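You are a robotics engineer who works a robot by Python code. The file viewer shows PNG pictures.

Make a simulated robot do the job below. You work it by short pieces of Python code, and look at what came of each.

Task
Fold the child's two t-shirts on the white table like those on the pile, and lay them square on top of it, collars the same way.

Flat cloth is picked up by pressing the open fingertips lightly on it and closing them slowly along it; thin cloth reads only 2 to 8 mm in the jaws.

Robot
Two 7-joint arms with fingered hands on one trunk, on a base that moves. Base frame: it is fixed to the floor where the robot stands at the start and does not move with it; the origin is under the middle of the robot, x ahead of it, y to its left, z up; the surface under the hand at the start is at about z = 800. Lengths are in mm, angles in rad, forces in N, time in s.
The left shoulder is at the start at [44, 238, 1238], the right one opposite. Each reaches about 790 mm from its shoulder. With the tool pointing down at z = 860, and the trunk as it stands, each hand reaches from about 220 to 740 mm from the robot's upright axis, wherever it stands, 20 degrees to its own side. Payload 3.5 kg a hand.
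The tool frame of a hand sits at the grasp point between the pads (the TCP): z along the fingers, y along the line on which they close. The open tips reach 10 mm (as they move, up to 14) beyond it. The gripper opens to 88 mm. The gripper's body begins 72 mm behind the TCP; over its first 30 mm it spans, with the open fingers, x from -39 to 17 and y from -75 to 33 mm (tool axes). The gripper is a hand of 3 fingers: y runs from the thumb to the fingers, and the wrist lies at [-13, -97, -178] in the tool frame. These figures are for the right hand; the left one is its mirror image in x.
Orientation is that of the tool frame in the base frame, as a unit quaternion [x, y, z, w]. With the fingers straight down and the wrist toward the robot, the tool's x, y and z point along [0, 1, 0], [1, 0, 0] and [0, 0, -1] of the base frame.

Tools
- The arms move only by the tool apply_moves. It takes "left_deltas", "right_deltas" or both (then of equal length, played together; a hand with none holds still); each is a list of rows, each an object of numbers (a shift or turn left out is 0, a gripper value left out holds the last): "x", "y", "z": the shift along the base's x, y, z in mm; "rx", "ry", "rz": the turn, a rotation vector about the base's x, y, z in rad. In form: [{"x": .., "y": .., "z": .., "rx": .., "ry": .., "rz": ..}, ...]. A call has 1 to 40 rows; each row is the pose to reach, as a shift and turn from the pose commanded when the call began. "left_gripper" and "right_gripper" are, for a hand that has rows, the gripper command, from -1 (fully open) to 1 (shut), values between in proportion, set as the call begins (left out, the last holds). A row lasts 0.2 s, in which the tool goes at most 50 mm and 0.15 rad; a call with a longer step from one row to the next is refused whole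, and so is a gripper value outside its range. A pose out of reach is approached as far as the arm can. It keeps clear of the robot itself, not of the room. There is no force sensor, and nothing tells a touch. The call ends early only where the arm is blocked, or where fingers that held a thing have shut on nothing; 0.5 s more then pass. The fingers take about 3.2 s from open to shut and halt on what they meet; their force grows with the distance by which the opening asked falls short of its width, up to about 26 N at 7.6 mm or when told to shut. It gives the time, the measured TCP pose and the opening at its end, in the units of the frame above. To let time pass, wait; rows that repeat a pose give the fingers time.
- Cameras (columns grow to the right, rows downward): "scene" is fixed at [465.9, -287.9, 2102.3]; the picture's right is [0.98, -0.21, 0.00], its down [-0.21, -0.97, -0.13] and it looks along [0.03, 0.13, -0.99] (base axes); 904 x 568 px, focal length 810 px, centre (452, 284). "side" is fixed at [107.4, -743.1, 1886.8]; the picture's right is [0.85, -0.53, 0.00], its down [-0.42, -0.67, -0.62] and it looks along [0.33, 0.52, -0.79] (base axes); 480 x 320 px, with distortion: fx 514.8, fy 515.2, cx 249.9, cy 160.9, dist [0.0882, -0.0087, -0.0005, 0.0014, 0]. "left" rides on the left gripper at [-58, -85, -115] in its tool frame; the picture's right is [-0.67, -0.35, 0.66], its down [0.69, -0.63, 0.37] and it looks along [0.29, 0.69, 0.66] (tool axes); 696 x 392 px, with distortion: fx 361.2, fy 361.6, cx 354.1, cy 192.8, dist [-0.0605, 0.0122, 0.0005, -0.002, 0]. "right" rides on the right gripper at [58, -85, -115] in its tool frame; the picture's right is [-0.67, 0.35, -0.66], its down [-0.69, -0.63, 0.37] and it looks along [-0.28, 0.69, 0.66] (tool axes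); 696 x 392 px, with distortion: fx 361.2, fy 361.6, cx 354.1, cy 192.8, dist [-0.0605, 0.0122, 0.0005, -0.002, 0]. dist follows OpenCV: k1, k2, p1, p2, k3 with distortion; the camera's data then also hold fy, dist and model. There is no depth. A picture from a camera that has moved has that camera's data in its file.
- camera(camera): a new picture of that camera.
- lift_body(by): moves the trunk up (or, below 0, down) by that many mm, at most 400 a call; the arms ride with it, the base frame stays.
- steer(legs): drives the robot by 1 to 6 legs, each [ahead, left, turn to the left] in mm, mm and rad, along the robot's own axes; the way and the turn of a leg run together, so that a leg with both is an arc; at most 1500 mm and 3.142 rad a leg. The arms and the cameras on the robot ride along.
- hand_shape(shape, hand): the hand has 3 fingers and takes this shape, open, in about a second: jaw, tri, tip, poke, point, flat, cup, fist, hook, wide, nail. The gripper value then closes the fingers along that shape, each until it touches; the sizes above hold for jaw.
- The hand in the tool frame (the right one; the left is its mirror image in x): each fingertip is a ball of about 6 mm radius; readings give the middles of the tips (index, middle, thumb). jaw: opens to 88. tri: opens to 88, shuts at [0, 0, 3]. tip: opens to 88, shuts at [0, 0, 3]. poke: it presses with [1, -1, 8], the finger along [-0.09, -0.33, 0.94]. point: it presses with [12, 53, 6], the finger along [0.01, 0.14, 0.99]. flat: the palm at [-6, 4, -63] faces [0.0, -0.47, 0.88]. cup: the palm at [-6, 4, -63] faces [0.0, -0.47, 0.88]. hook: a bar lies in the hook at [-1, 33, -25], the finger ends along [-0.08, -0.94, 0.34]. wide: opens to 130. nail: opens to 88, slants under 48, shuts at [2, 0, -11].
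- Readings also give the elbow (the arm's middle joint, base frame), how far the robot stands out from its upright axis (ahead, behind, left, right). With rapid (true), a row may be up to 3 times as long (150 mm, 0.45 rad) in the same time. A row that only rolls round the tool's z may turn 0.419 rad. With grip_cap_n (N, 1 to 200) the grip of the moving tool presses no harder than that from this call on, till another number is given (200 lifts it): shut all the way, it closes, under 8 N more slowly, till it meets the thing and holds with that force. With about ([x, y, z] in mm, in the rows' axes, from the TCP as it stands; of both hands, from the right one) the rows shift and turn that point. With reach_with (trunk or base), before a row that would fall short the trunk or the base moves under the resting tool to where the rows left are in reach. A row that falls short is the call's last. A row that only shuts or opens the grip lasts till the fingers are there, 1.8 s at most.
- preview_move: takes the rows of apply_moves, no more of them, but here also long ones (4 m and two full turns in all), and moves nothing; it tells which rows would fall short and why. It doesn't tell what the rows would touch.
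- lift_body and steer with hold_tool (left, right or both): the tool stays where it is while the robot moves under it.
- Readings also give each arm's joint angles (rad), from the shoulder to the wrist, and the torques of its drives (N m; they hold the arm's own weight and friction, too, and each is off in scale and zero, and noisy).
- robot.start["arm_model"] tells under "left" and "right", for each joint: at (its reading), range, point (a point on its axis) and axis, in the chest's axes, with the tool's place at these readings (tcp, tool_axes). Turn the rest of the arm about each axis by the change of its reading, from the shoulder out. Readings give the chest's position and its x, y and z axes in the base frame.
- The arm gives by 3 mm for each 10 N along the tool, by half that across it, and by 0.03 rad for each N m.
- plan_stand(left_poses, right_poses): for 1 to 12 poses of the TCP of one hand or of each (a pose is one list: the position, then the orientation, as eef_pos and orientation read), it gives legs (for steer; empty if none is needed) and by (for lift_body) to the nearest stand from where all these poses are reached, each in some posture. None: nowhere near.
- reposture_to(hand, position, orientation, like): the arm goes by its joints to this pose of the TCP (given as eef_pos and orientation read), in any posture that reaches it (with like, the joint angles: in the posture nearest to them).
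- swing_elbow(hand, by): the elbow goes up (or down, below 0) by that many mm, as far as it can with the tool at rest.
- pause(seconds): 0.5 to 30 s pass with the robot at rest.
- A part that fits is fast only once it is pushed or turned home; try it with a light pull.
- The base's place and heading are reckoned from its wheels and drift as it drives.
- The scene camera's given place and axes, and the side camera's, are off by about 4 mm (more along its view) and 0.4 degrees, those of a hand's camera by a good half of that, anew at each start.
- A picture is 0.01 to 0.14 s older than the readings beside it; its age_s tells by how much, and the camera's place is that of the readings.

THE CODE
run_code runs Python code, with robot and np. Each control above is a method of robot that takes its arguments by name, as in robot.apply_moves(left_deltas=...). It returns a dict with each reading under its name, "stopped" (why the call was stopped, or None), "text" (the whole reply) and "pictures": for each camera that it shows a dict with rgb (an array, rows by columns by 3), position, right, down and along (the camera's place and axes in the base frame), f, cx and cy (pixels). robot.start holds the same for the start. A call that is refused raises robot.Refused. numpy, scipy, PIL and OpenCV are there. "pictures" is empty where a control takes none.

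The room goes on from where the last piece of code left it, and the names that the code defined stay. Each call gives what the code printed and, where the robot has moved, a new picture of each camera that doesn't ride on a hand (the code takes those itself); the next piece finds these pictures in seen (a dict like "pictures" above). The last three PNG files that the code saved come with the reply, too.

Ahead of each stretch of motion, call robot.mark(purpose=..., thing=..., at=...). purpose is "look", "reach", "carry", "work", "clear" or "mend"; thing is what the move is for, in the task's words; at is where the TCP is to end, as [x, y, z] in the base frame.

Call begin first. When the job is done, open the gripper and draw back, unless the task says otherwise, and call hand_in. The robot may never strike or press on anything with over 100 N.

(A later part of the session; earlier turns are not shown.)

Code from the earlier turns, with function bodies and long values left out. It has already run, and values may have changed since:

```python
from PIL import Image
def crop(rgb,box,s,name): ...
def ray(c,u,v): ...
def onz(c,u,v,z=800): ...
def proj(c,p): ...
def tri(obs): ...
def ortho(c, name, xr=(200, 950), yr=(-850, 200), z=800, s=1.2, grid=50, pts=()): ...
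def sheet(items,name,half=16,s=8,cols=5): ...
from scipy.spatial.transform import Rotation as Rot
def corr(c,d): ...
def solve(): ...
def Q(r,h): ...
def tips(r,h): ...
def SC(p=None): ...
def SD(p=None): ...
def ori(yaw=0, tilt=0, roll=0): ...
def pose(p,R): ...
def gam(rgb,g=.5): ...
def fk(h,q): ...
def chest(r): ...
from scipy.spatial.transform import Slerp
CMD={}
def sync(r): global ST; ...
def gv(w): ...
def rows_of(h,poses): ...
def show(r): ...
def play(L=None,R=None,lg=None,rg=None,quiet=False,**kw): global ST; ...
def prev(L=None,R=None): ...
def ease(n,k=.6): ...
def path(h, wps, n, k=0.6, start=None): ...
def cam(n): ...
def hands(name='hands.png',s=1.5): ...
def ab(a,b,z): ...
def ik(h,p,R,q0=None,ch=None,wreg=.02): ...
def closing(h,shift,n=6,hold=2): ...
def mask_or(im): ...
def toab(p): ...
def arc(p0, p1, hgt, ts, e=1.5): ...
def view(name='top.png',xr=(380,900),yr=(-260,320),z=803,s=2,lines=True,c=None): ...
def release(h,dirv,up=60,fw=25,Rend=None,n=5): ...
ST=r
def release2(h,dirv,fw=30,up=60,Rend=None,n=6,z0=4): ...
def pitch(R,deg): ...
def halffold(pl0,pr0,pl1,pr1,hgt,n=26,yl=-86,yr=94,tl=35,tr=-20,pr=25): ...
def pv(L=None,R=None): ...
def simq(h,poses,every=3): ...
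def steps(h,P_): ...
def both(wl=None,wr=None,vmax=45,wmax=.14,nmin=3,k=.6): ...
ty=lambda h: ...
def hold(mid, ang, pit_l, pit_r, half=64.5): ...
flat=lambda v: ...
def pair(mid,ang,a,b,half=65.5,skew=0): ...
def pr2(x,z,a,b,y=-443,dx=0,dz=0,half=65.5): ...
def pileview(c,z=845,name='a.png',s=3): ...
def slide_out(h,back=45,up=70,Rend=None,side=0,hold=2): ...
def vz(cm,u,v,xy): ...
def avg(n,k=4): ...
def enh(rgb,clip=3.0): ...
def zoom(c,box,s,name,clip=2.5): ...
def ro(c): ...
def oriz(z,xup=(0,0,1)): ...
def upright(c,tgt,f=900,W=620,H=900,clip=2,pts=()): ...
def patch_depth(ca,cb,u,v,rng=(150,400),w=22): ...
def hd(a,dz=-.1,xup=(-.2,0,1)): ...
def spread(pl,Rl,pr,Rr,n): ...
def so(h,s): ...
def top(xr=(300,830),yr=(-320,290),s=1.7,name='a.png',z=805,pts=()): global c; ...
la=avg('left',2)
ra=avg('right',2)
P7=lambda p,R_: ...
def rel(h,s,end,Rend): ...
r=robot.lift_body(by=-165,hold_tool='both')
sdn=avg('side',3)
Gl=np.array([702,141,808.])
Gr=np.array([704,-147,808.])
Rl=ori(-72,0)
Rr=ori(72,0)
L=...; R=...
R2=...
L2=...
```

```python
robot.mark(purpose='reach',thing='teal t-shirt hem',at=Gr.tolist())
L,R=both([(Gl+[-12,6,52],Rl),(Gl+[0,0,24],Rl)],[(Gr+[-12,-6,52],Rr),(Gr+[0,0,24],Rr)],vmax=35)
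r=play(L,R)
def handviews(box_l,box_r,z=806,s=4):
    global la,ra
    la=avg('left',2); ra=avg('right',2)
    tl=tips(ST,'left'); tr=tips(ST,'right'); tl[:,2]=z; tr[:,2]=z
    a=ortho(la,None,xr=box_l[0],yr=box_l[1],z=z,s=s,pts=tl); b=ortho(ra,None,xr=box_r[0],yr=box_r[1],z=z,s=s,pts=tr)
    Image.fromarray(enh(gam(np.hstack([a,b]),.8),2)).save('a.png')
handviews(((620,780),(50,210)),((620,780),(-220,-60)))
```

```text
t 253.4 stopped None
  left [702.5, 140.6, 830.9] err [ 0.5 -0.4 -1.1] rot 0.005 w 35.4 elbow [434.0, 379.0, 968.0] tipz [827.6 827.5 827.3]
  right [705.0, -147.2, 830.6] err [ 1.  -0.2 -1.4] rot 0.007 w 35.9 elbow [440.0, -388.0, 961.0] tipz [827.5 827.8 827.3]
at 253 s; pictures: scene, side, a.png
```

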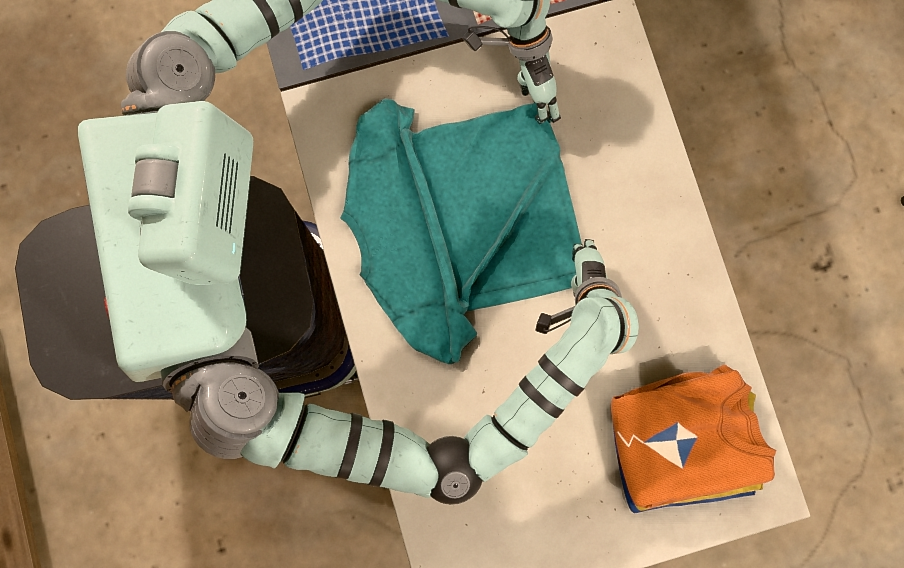

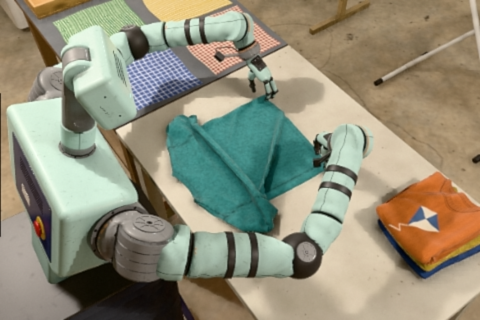

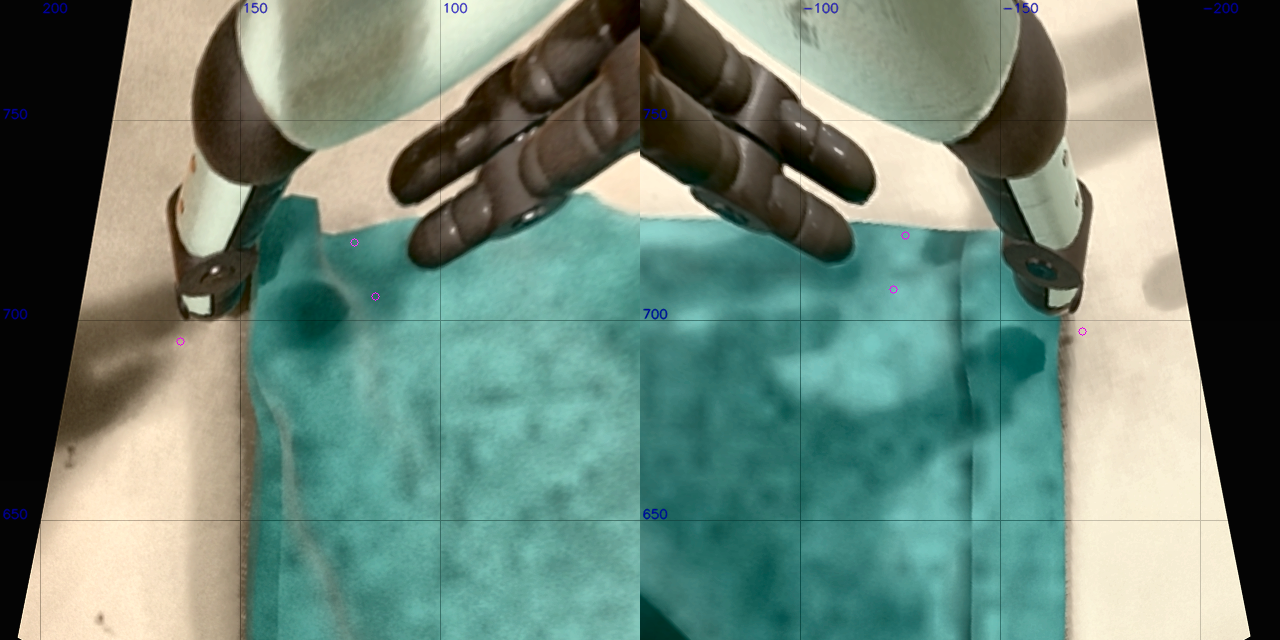

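```python
Gl=np.array([700,136,808.]); Gr=np.array([701,-151,808.])
L,R=both([(Gl,Rl)],[(Gr,Rr)],vmax=12)
r=play(L,R,quiet=True)
r=play(closing('left',ty('left')*19,n=5,hold=3),closing('right',ty('right')*19,n=5,hold=3),lg=1,rg=1)
robot.mark(purpose='work',thing='teal t-shirt hem',at=[760,-150,818])
pl=CMD['left'][0]; pr=CMD['right'][0]; print(pl,pr)
L,R=both([(pl+[8,0,10],Rl),(np.array([757,109,818.]),Rl)],[(pr+[8,-2,10],Rr),(np.array([760,-151,818.]),Rr)],vmax=14)
r=play(L,R)
top(); sdn=avg('side',3); zoom(sdn,(130,70,380,250),4,'b.png')
```

```text
t 256.6 stopped None
  left [706.1, 116.9, 810.6] err [ 0.2 -1.   2.6] rot 0.005 w 0.0 elbow [441.0, 361.0, 956.0] tipz [806.6 807.7 806. ]
  right [707.1, -133.1, 810.4] err [ 0.2 -0.2  2.4] rot 0.003 w 0.0 elbow [442.0, -376.0, 949.0] tipz [807.6 807.1 807. ]
[705.87132289 117.92992619 808.        ] [ 706.87132289 -132.92992619  808.        ]
t 258.9 stopped None
  left [756.8, 108.8, 817.4] err [-0.2 -0.2 -0.6] rot 0.002 w 0.0 elbow [467.0, 308.0, 972.0] tipz [813.1 814.5 812.9]
  right [760.9, -150.7, 816.7] err [ 0.9  0.3 -1.3] rot 0.007 w 0.0 elbow [465.0, -332.0, 970.0] tipz [812.9 813.3 813. ]
at 259 s; pictures: scene, side, a.png, b.png
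```

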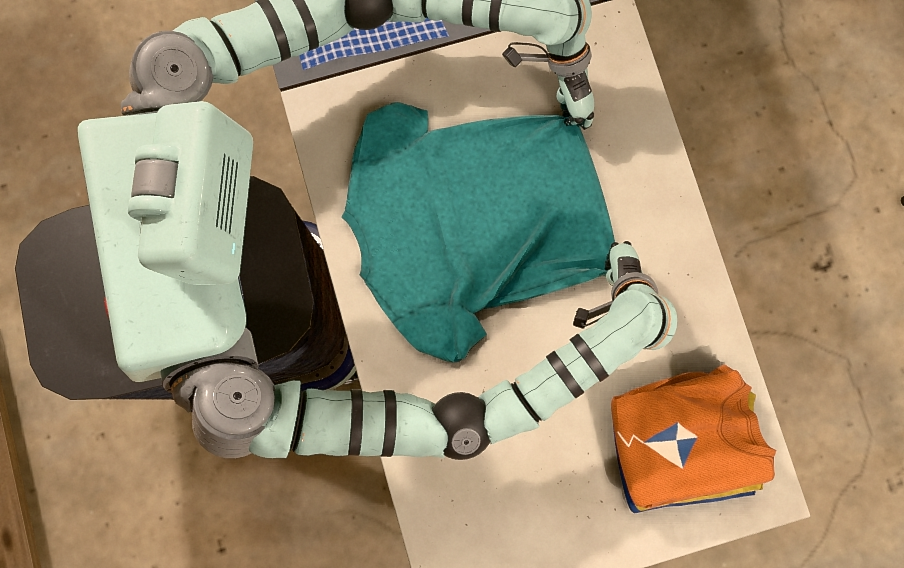

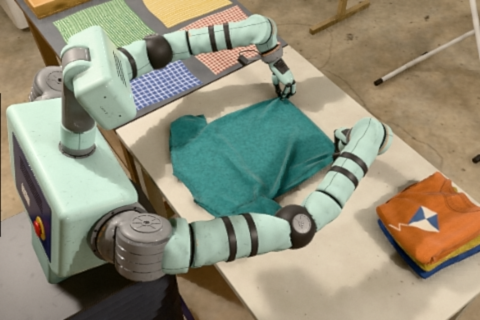

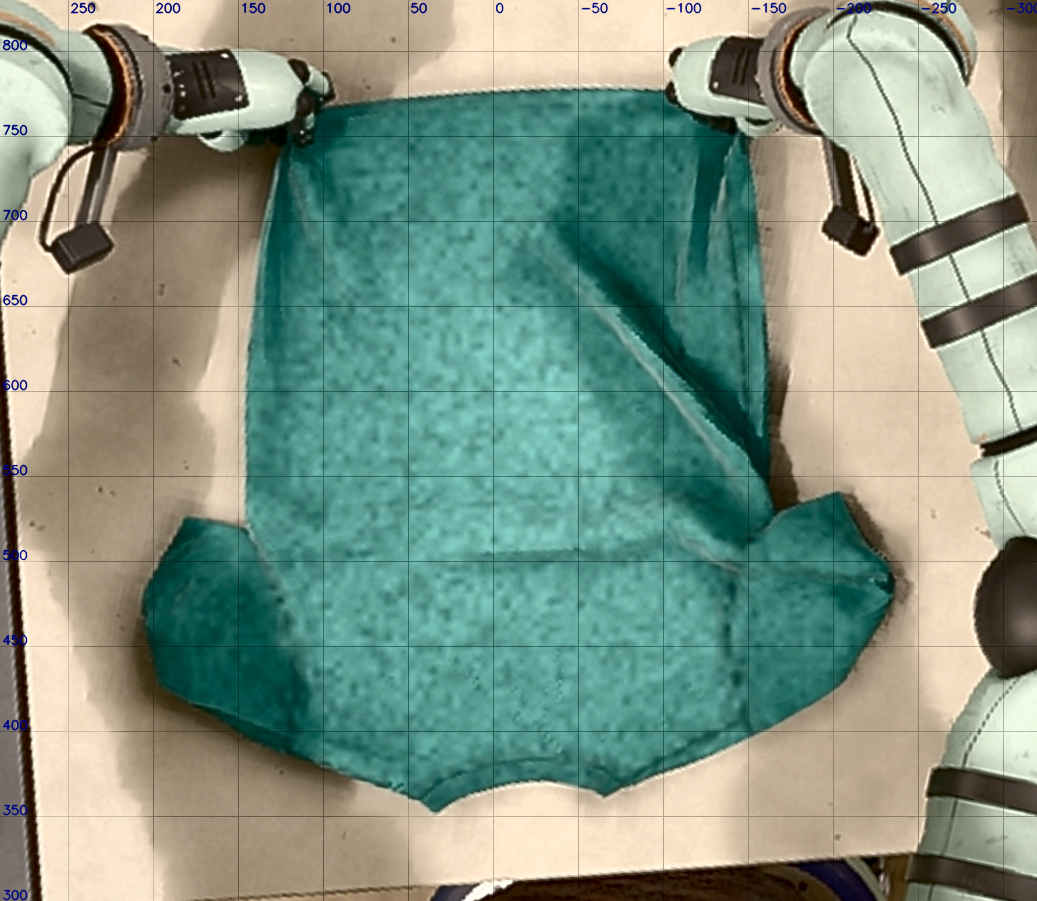

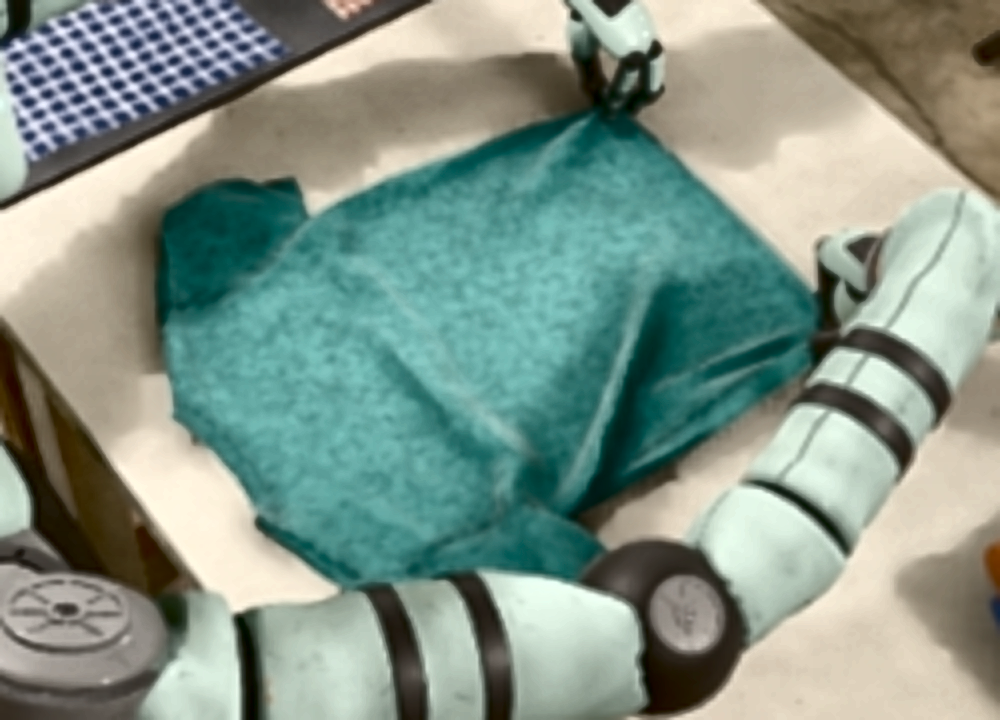

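```python
L,R=both([(np.array([760,99,816.]),Rl)],[(np.array([773,-162,816.]),Rr)],vmax=8)
r=play(L,R)
top(); sdn=avg('side',3); zoom(sdn,(130,70,380,250),4,'b.png')
```

```text
t 260.1 stopped None
  left [759.8, 99.1, 814.8] err [-0.2  0.1 -1.2] rot 0.003 w 0.0 elbow [469.0, 298.0, 973.0] tipz [810.5 811.9 810.3]
  right [774.5, -161.6, 814.7] err [ 1.5  0.4 -1.3] rot 0.007 w 0.0 elbow [471.0, -316.0, 978.0] tipz [810.9 811.3 811. ]
at 260 s; pictures: scene, side, a.png, b.png
```

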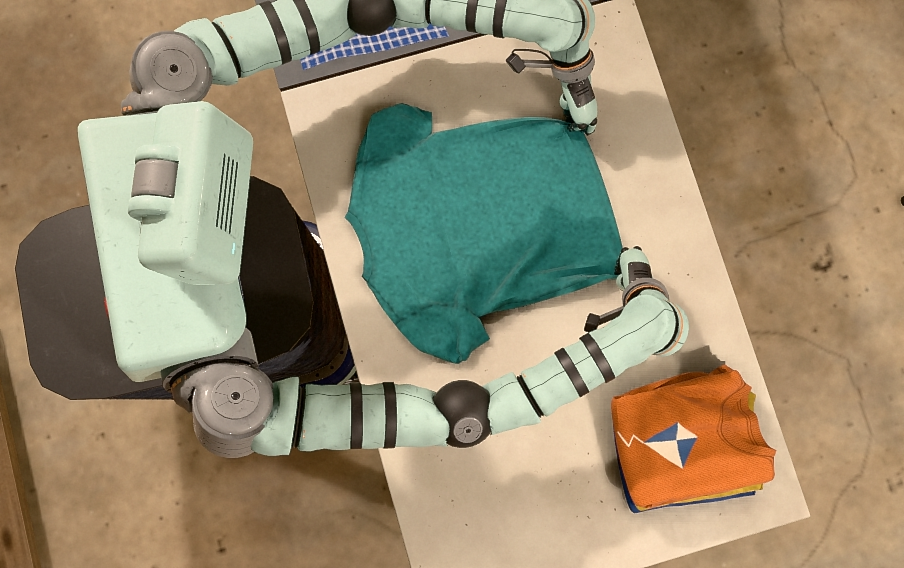

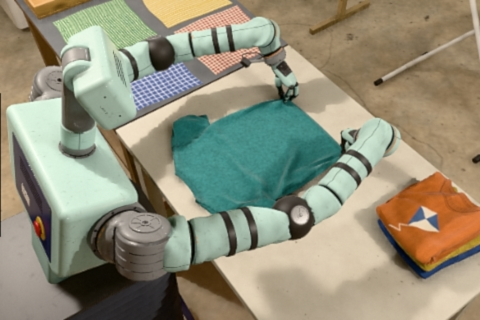

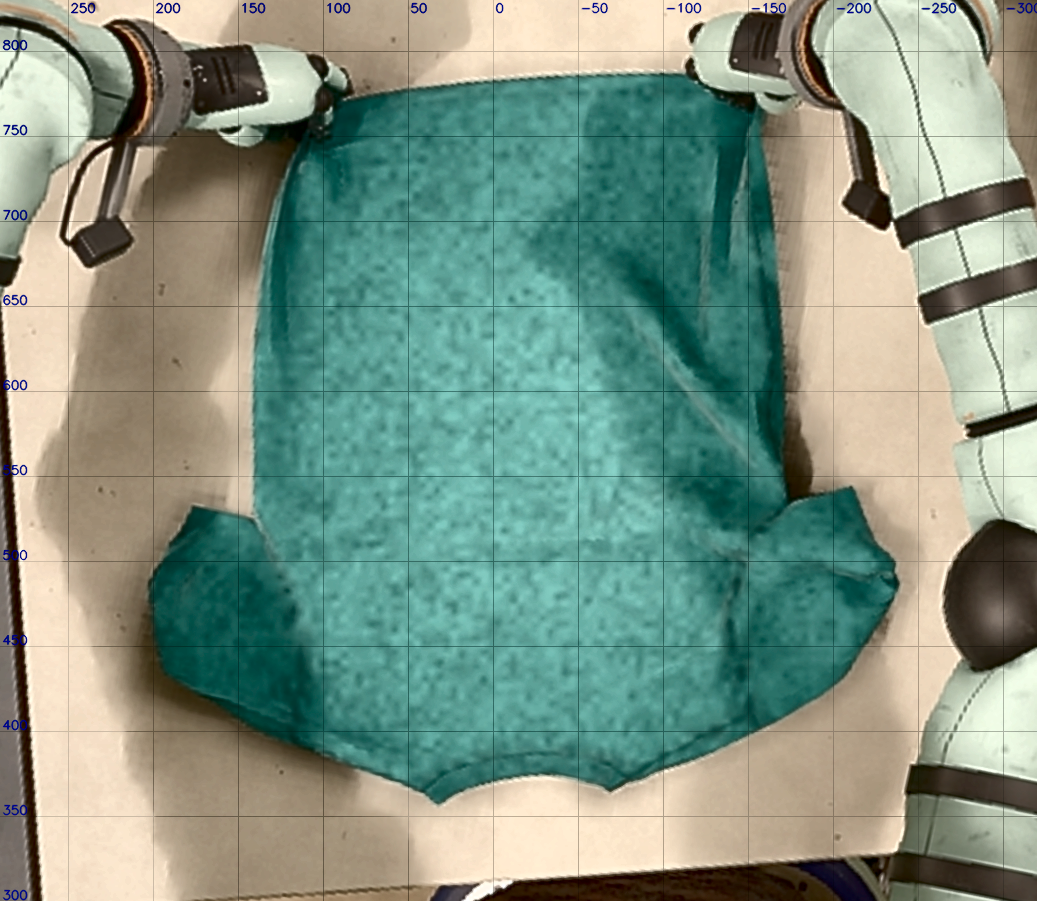

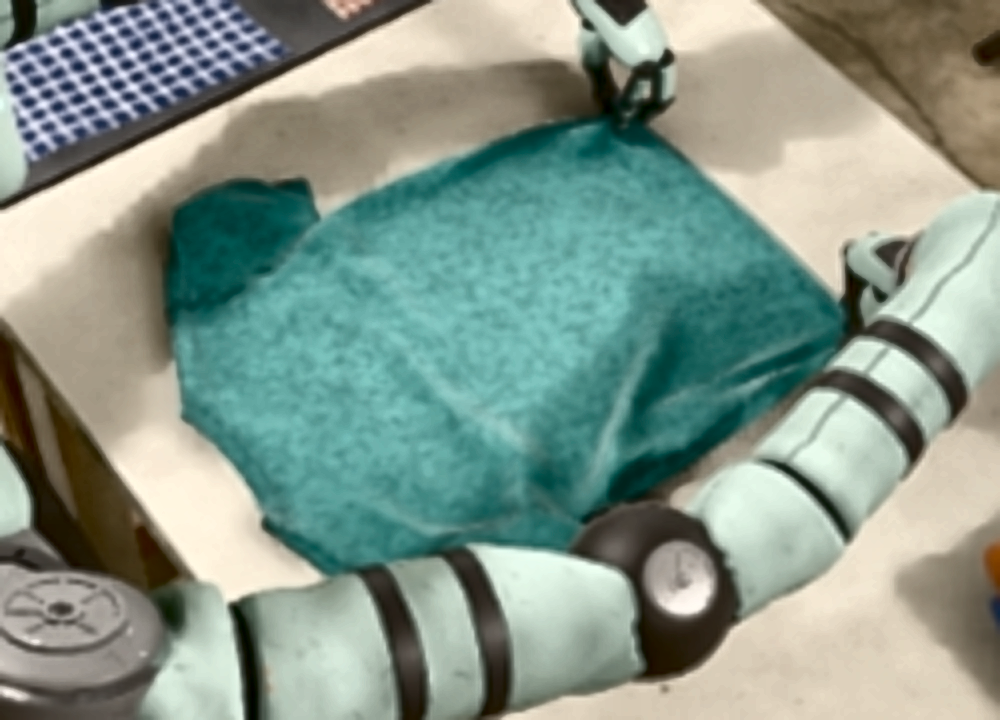

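```python
X3=np.array([1.,0,0]); Y3=np.array([0,1.,0]); Z3=np.array([0,0,1.])
lean=lambda a,R_: Rot.from_euler('y',-a,degrees=True)*R_
p,R_=CMD['left']; out=-ty('left')
rows=[(p+[0,0,-4],R_),(p+out*6+[0,0,-5],R_),(p+out*12+[0,0,-5],R_),(p+out*18+[0,0,-5],R_),(p+out*21+[0,0,-1],R_)]
Gs=np.array([465,-222,808.]); Rs=ori(-90,0)
L=rows+path('left',[(p+out*22+[-5,0,45],R_),(np.array([620,-20,885.]),ori(-80,0)),(Gs+[5,50,48],Rs),(Gs+[0,0,26],Rs)],17,start=rows[-1])
print(pv(L,None),steps('left',L)); simq('left',L,4)
def fold(p0,R0,p1,R1,h,n,e=1.7):
    ts=np.clip(ease(n,.6),0,1); sl=Slerp([0,1],Rot.from_quat([R0.as_quat(),R1.as_quat()]))
    return [(q,sl(t)) for q,t in zip(arc(p0,p1,h,ts,e),ts)]
FR=fold(*CMD['right'],np.array([773,-56,824.]),lean(18,ori(80,-20)),44,14)
print(pv(None,FR)); simq('right',FR,3)
```

```text
every row is in reach (np.float64(48.800136307195764), 0.03216183480602535)
left 3 [ 1.48  0.66 -0.78  0.9   2.05 -1.48 -0.43] 0.0 [468. 311. 967.]
left 7 [ 1.54  0.73 -0.78  1.    2.12 -1.57 -0.31] 0.0 [468. 325. 991.]
left 11 [ 1.53  0.74 -0.85  1.47  2.03 -1.49  0.03] 0.0 [467. 327. 989.]
left 15 [ 1.59  0.57 -0.98  1.79  1.83 -1.41  0.41] 0.0 [480. 274. 983.]
left 19 [ 1.64  0.29 -1.08  1.69  1.67 -1.36  0.49] 0.0 [479. 189. 970.]
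left 21 [ 1.64  0.19 -1.1   1.57  1.63 -1.33  0.46] 0.0 [472. 158. 963.]
every row is in reach
right 2 [ 1.55  0.64 -0.73  0.79  2.02 -1.57 -0.48] 0.0 [ 475. -318.  985.]
right 5 [ 1.61  0.62 -0.79  0.87  1.94 -1.57 -0.38] 0.0 [ 480. -306. 1000.]
right 8 [ 1.66  0.54 -0.87  0.89  1.81 -1.53 -0.32] 0.0 [ 486. -277. 1004.]
right 11 [ 1.66  0.48 -0.93  0.89  1.7  -1.47 -0.31] 0.0 [ 486. -259.  997.]
right 13 [ 1.65  0.46 -0.95  0.9   1.66 -1.45 -0.3 ] 0.0 [ 486. -255.  992.]
at 260 s; pictures: scene, side
```

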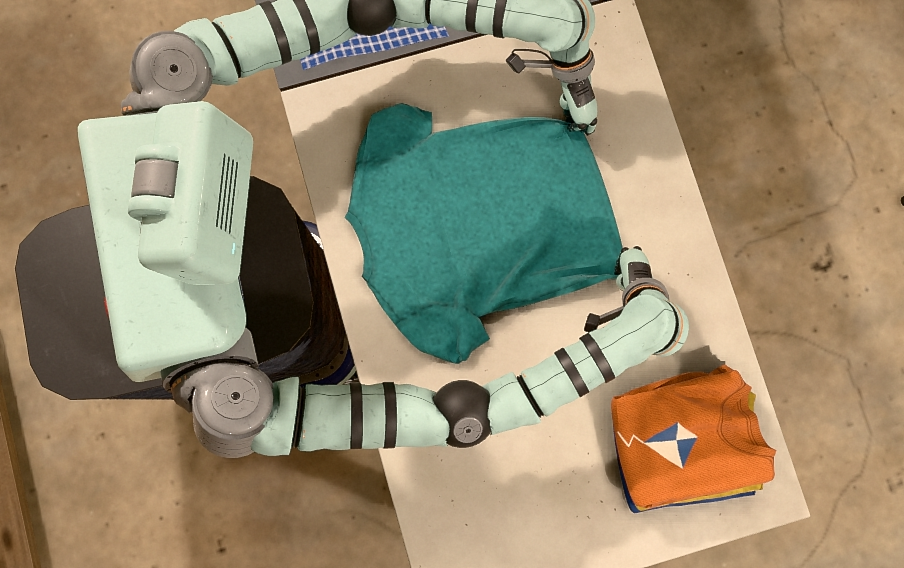

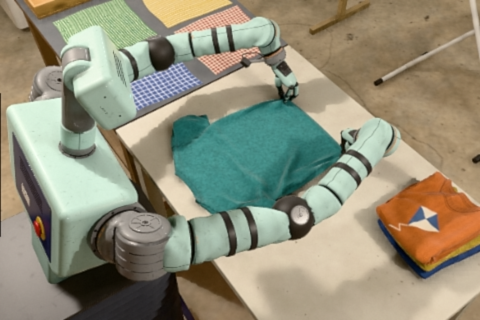

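```python
robot.mark(purpose='reach',thing='teal t-shirt sleeve',at=Gs.tolist())
L=rows+path('left',[(p+out*22+[-5,0,45],R_),(np.array([620,-20,885.]),ori(-80,0)),(Gs+[5,50,46],Rs),(Gs+[0,0,26],Rs)],20,start=rows[-1])
r=play(L,None,lg=gv(36))
top(name='b.png')
handviews(((385,585),(-270,-110)),((640,840),(-220,-60)),z=808)
```

```text
t 266.2 stopped None
  left [465.1, -222.5, 833.4] err [ 0.1 -0.5 -0.6] rot 0.006 w 37.2 elbow [472.0, 159.0, 973.0] tipz [830.4 829.7 831.6]
  right [774.7, -162.9, 814.6] err [ 1.7 -0.9 -1.4] rot 0.007 w 0.0 elbow [472.0, -316.0, 978.0] tipz [810.8 811.2 810.9]
at 266 s; pictures: scene, side, b.png, a.png
```

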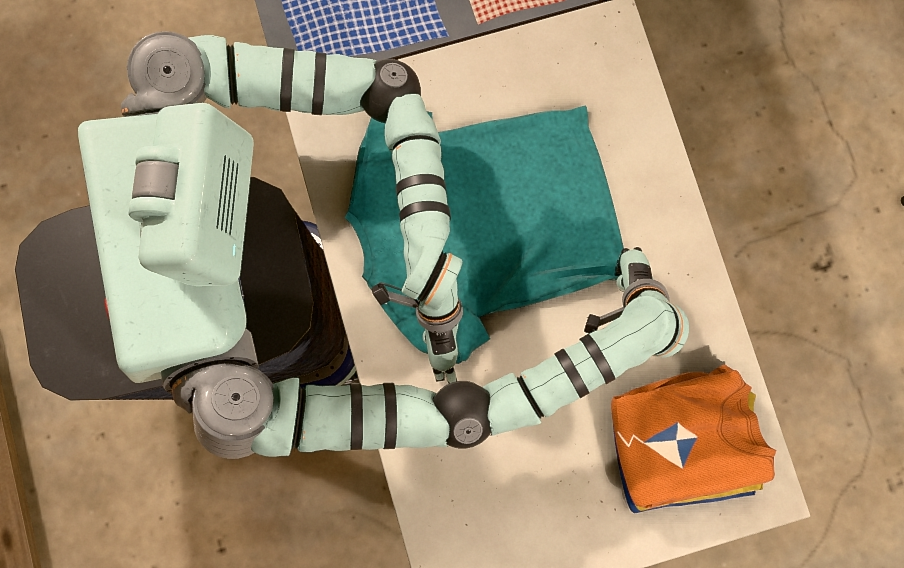

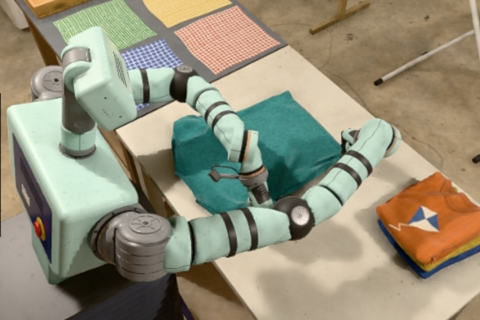

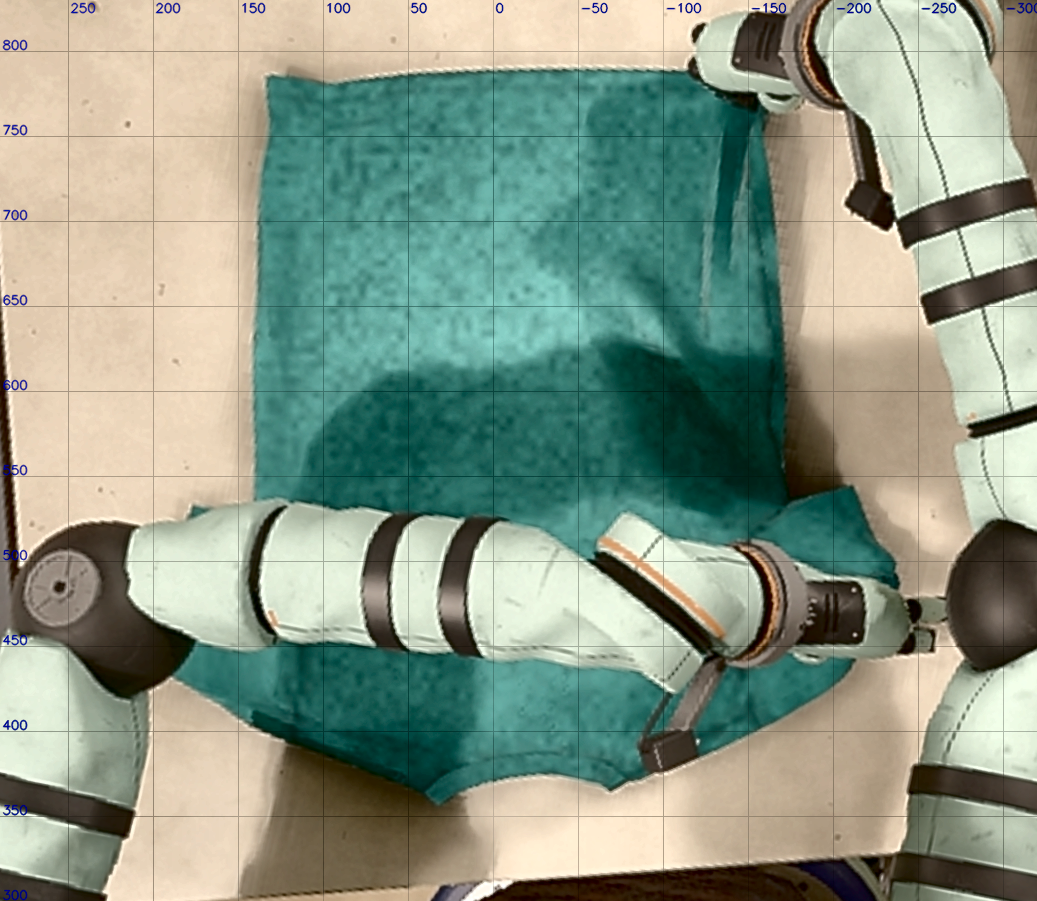

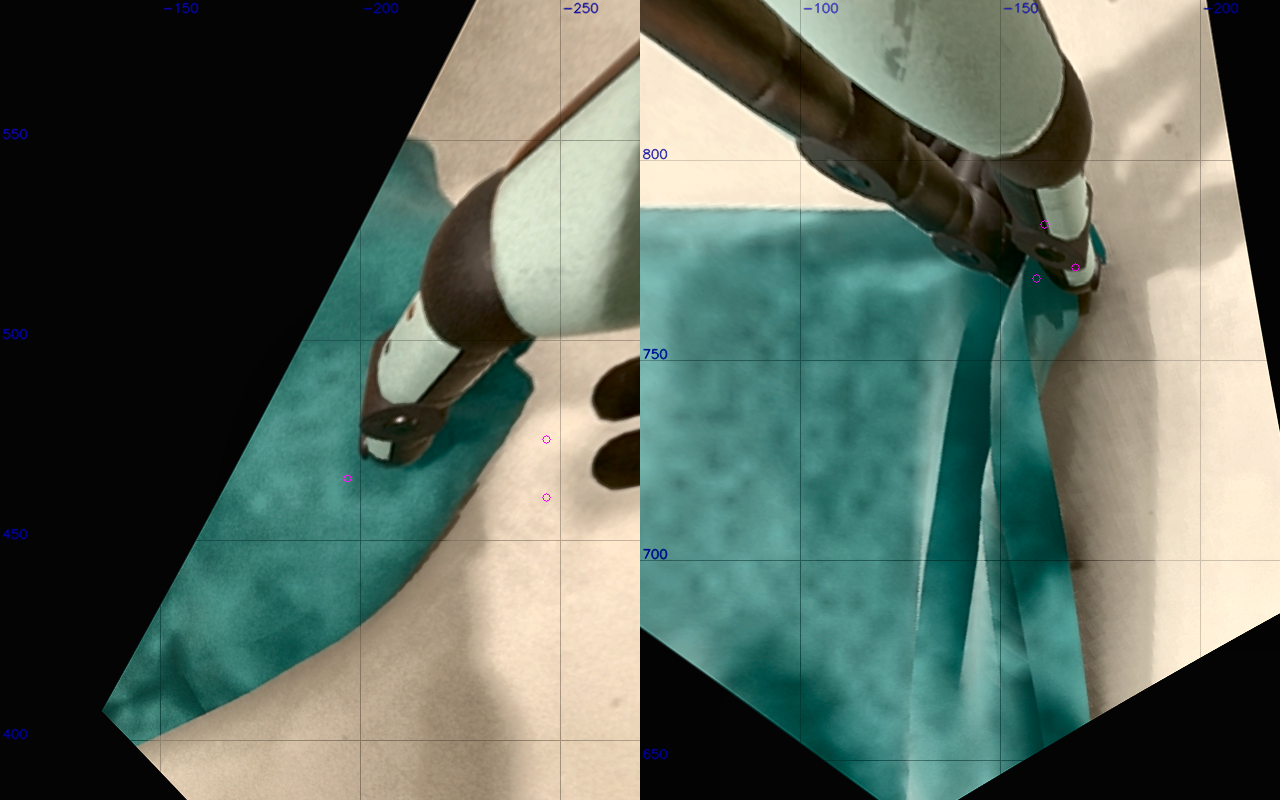

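```python
Gs=np.array([465,-221,808.])
L,_=both([(Gs,Rs)],None,vmax=12); r=play(L,None,quiet=True)
r=play(closing('left',-ty('left')*14,n=5,hold=3),None,lg=1)
robot.mark(purpose='work',thing='teal t-shirt',at=[773,-62,824])
FL=fold(*CMD['left'],np.array([465,-20,826.]),ori(-90,22),80,15)
FR=fold(*CMD['right'],np.array([772,-62,825.]),lean(16,ori(80,-20)),40,15)
print(pv(FL,FR),steps('left',FL))
r=play(FL,FR)
top(); sdn=avg('side',3); zoom(sdn,(130,70,380,250),4,'b.png')
la=avg('left',2); ra=avg('right',2)
Image.fromarray(np.vstack([enh(gam(la['rgb'],.75),2),enh(gam(ra['rgb'],.75),2)])).resize((1044,1176),Image.BICUBIC).save('c.png')
```

```text
t 269.1 stopped None
  left [464.5, -207.5, 810.5] err [-0.5 -0.5  2.5] rot 0.007 w 0.0 elbow [470.0, 174.0, 953.0] tipz [807.5 806.7 808.8]
  right [774.2, -162.6, 814.8] err [ 1.2 -0.6 -1.2] rot 0.007 w 0.0 elbow [472.0, -315.0, 978.0] tipz [811.  811.4 811.1]
every row is in reach (np.float64(26.00594349321968), 0.03432089411316404)
t 273.2 stopped None
  left [465.2, -19.6, 825.0] err [ 0.2  0.4 -1. ] rot 0.005 w 0.0 elbow [382.0, 398.0, 883.0] tipz [821.8 820.6 820.6]
  right [773.0, -61.1, 823.5] err [ 1.   0.9 -1.5] rot 0.008 w 0.0 elbow [483.0, -253.0, 995.0] tipz [818.  822.3 823.2]
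at 273 s; pictures: scene, side, a.png, b.png, c.png
```

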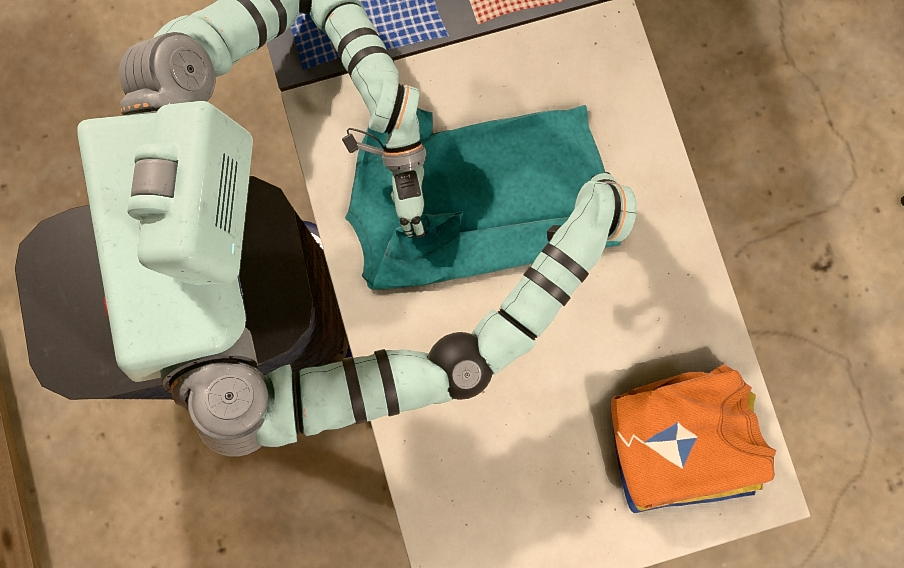

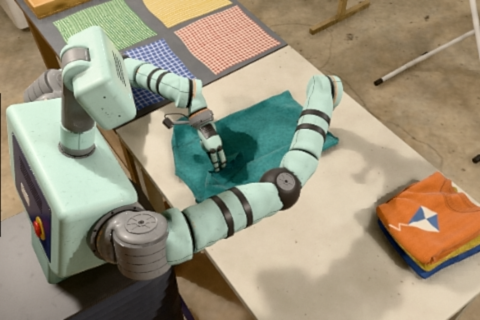

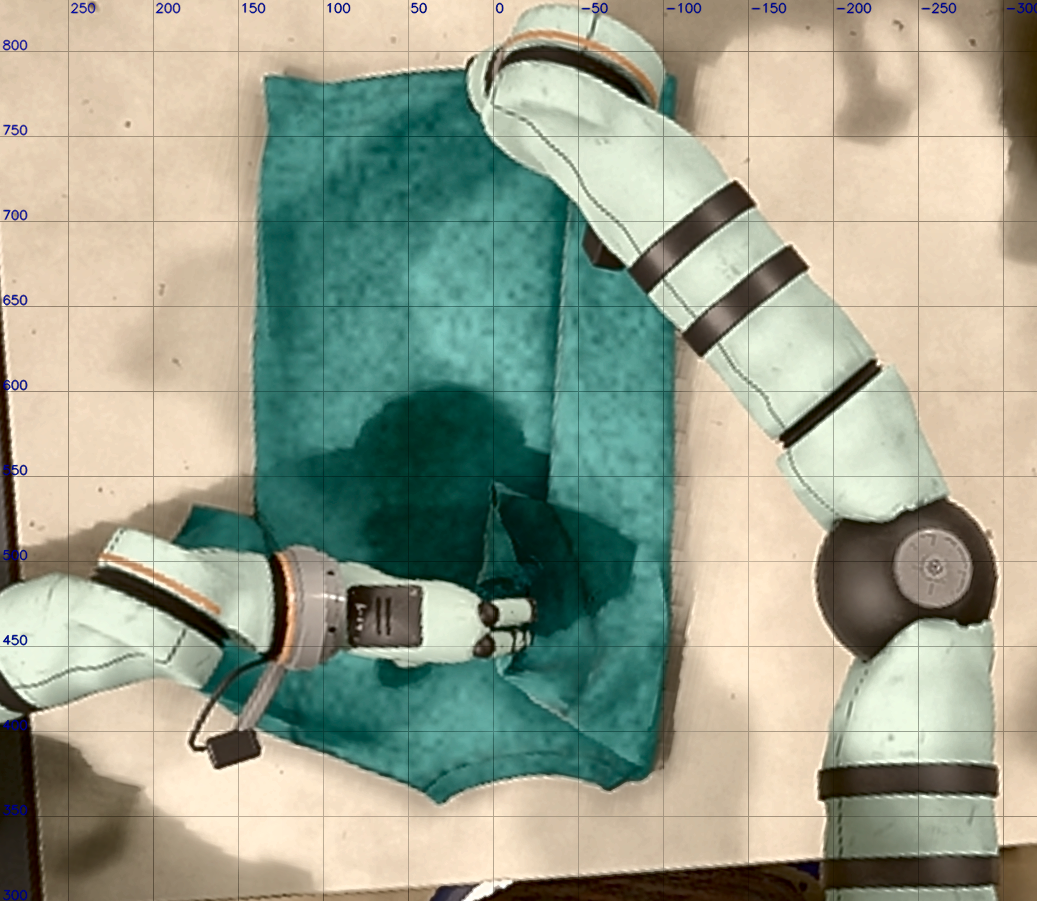

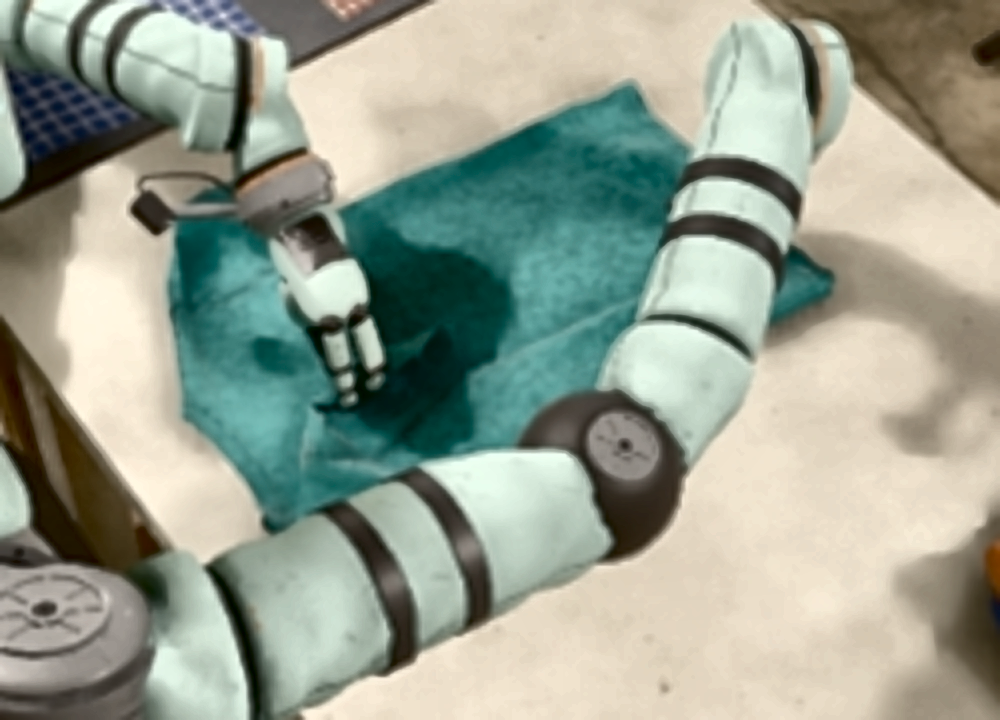

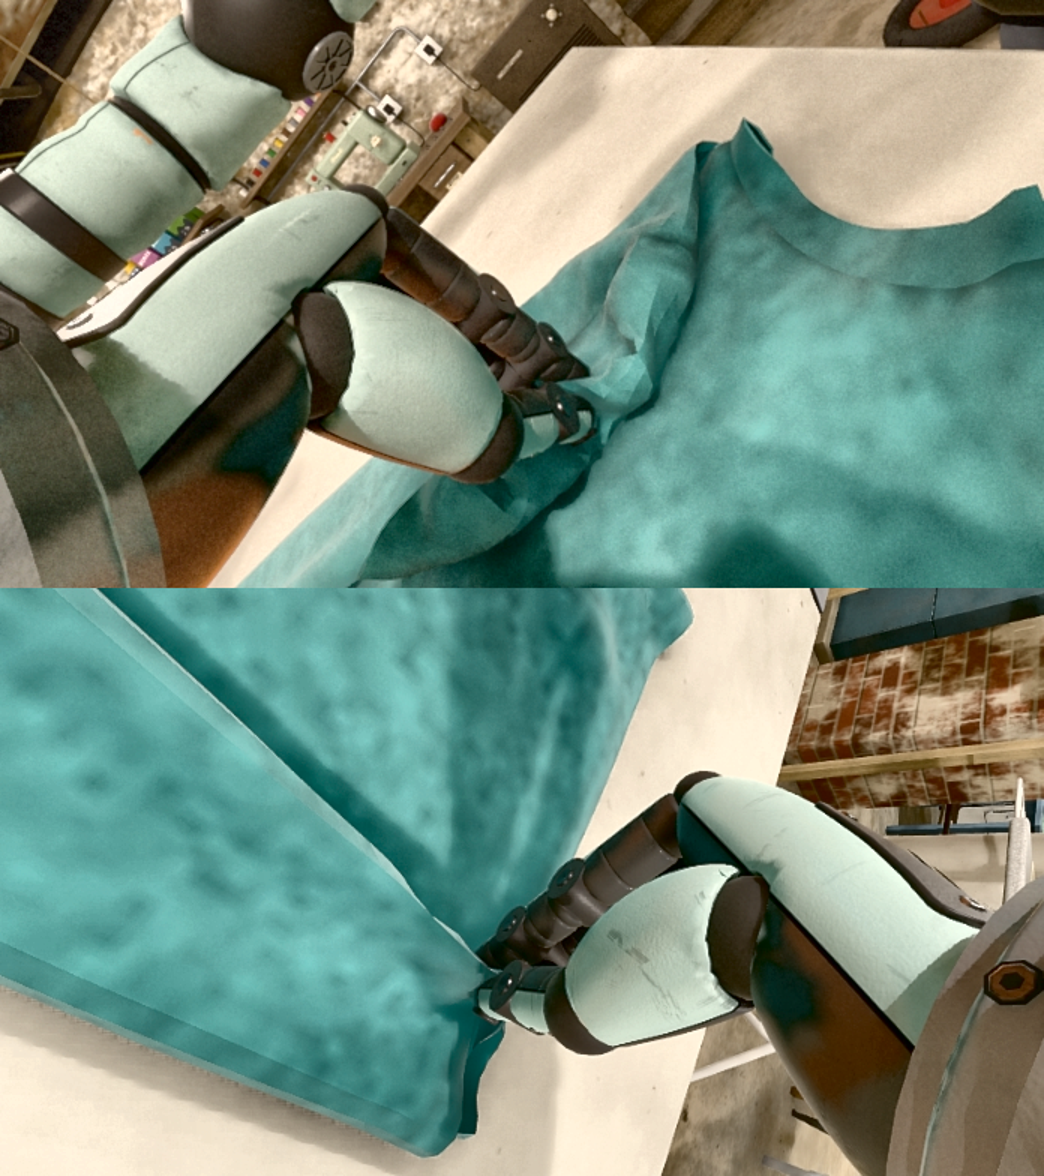

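```python
L0=release2('left',Y3,fw=28,up=55,Rend=ori(-86,12)); R0=release2('right',Y3,fw=28,up=55,Rend=lean(12,ori(80,-10)))
Gl=np.array([765,117,808.]); Rl=ori(-72,0); Gs=np.array([470,192,808.]); Rs=ori(90,0)
L=L0+path('left',[(np.array([600,80,895.]),ori(-80,5)),(Gl+[-15,0,55],Rl),(Gl+[0,0,26],Rl)],18,start=L0[-1])
R=R0+path('right',[(np.array([620,-70,900.]),ori(84,0)),(np.array([500,0,890.]),Rs),(Gs+[0,-50,48],Rs),(Gs+[0,0,28],Rs)],18,start=R0[-1])
print(pv(L,R),steps('left',L),steps('right',R)); simq('left',L,3); simq('right',R,3)
print([round(float(np.linalg.norm(a[0]-b[0]))) for a,b in zip(L,R)])
```

```text
every row is in reach (np.float64(28.223361599655995), 0.057297274204179974) (np.float64(42.06032846506082), 0.05478052084878536)
left 2 [ 1.02  0.85 -0.76  2.2   1.72 -1.03 -0.02] 0.0 [386. 398. 883.]
left 5 [ 1.05  0.94 -0.73  2.24  1.78 -1.06  0.03] 0.0 [384. 417. 905.]
left 8 [ 1.26  0.98 -0.77  2.28  1.83 -1.19  0.29] 0.0 [412. 410. 954.]
left 11 [ 1.27  1.02 -0.74  2.18  1.94 -1.23  0.2 ] 0.0 [409. 418. 965.]
left 14 [ 1.31  1.04 -0.73  1.99  2.07 -1.31  0.08] 0.0 [411. 419. 977.]
left 17 [ 1.39  0.99 -0.75  1.72  2.14 -1.43 -0.04] 0.0 [426. 403. 986.]
left 20 [ 1.48  0.87 -0.78  1.32  2.16 -1.52 -0.19] 0.0 [450. 366. 990.]
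left 23 [ 1.56  0.73 -0.8   0.98  2.13 -1.55 -0.32] 0.0 [469. 323. 994.]
left 26 [ 1.56  0.65 -0.8   0.81  2.1  -1.52 -0.45] 0.0 [475. 300. 985.]
right 2 [ 1.66  0.46 -0.92  0.86  1.7  -1.5  -0.32] 0.0 [ 486. -253.  995.]
right 5 [ 1.7   0.4  -0.9   0.79  1.72 -1.5  -0.34] 0.0 [ 487. -234. 1003.]
right 8 [ 1.73  0.43 -0.82  0.76  1.84 -1.54 -0.39] 0.0 [ 488. -240. 1016.]
right 11 [ 1.61  0.64 -0.8   1.17  1.97 -1.61 -0.18] 0.0 [ 479. -310. 1000.]
right 14 [ 1.48  0.82 -0.76  1.56  2.13 -1.61 -0.  ] 0.0 [ 456. -371.  987.]
right 17 [ 1.44  0.86 -0.79  1.97  2.06 -1.52  0.25] 0.0 [ 447. -385.  979.]
right 20 [ 1.52  0.64 -0.91  1.99  1.87 -1.48  0.45] 0.0 [ 472. -317.  970.]
right 23 [ 1.58  0.36 -1.01  1.78  1.7  -1.44  0.5 ] 0.0 [ 479. -232.  959.]
right 26 [ 1.59  0.2  -1.05  1.6   1.62 -1.39  0.45] 0.0 [ 471. -185.  951.]
[310, 310, 310, 310, 310, 310, 310, 310, 310, 291, 267, 239, 208, 179, 154, 140, 135, 148, 173, 197, 221, 244, 264, 279, 290, 298, 304]
at 273 s; pictures: scene, side
```

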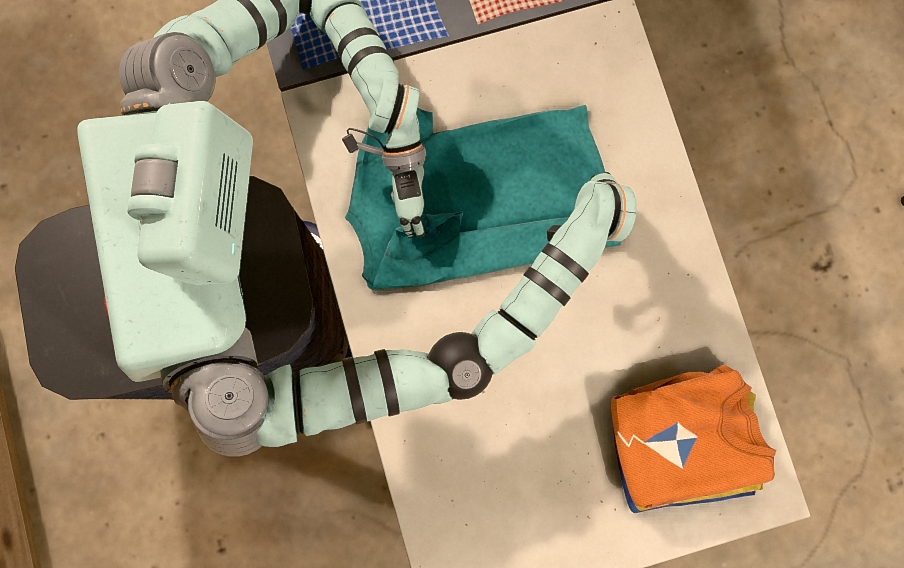

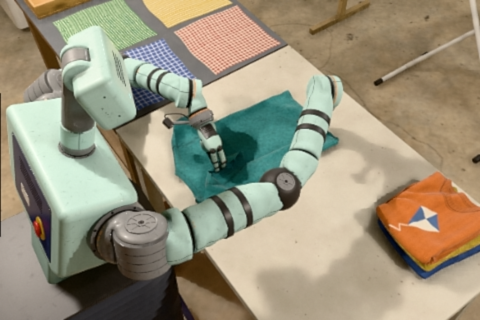

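```python
robot.mark(purpose='clear',thing='teal t-shirt',at=R0[-1][0].tolist())
r=play(L0,R0,lg=gv(30),rg=gv(30))
top(); sdn=avg('side',3); zoom(sdn,(130,70,380,250),4,'b.png')
la=avg('left',2); ra=avg('right',2)
Image.fromarray(np.vstack([enh(gam(la['rgb'],.75),2),enh(gam(ra['rgb'],.75),2)])).resize((1044,1176),Image.BICUBIC).save('c.png')
```

```text
t 275.9 stopped None
  left [464.7, 7.5, 880.1] err [-0.3 -0.5 -0.9] rot 0.003 w 30.7 elbow [410.0, 410.0, 959.0] tipz [881.7 880.7 874.1]
  right [773.5, -33.7, 878.8] err [ 1.5  0.3 -1.2] rot 0.005 w 31.2 elbow [486.0, -243.0, 1016.0] tipz [872.1 874.8 879.8]
at 276 s; pictures: scene, side, a.png, b.png, c.png
```

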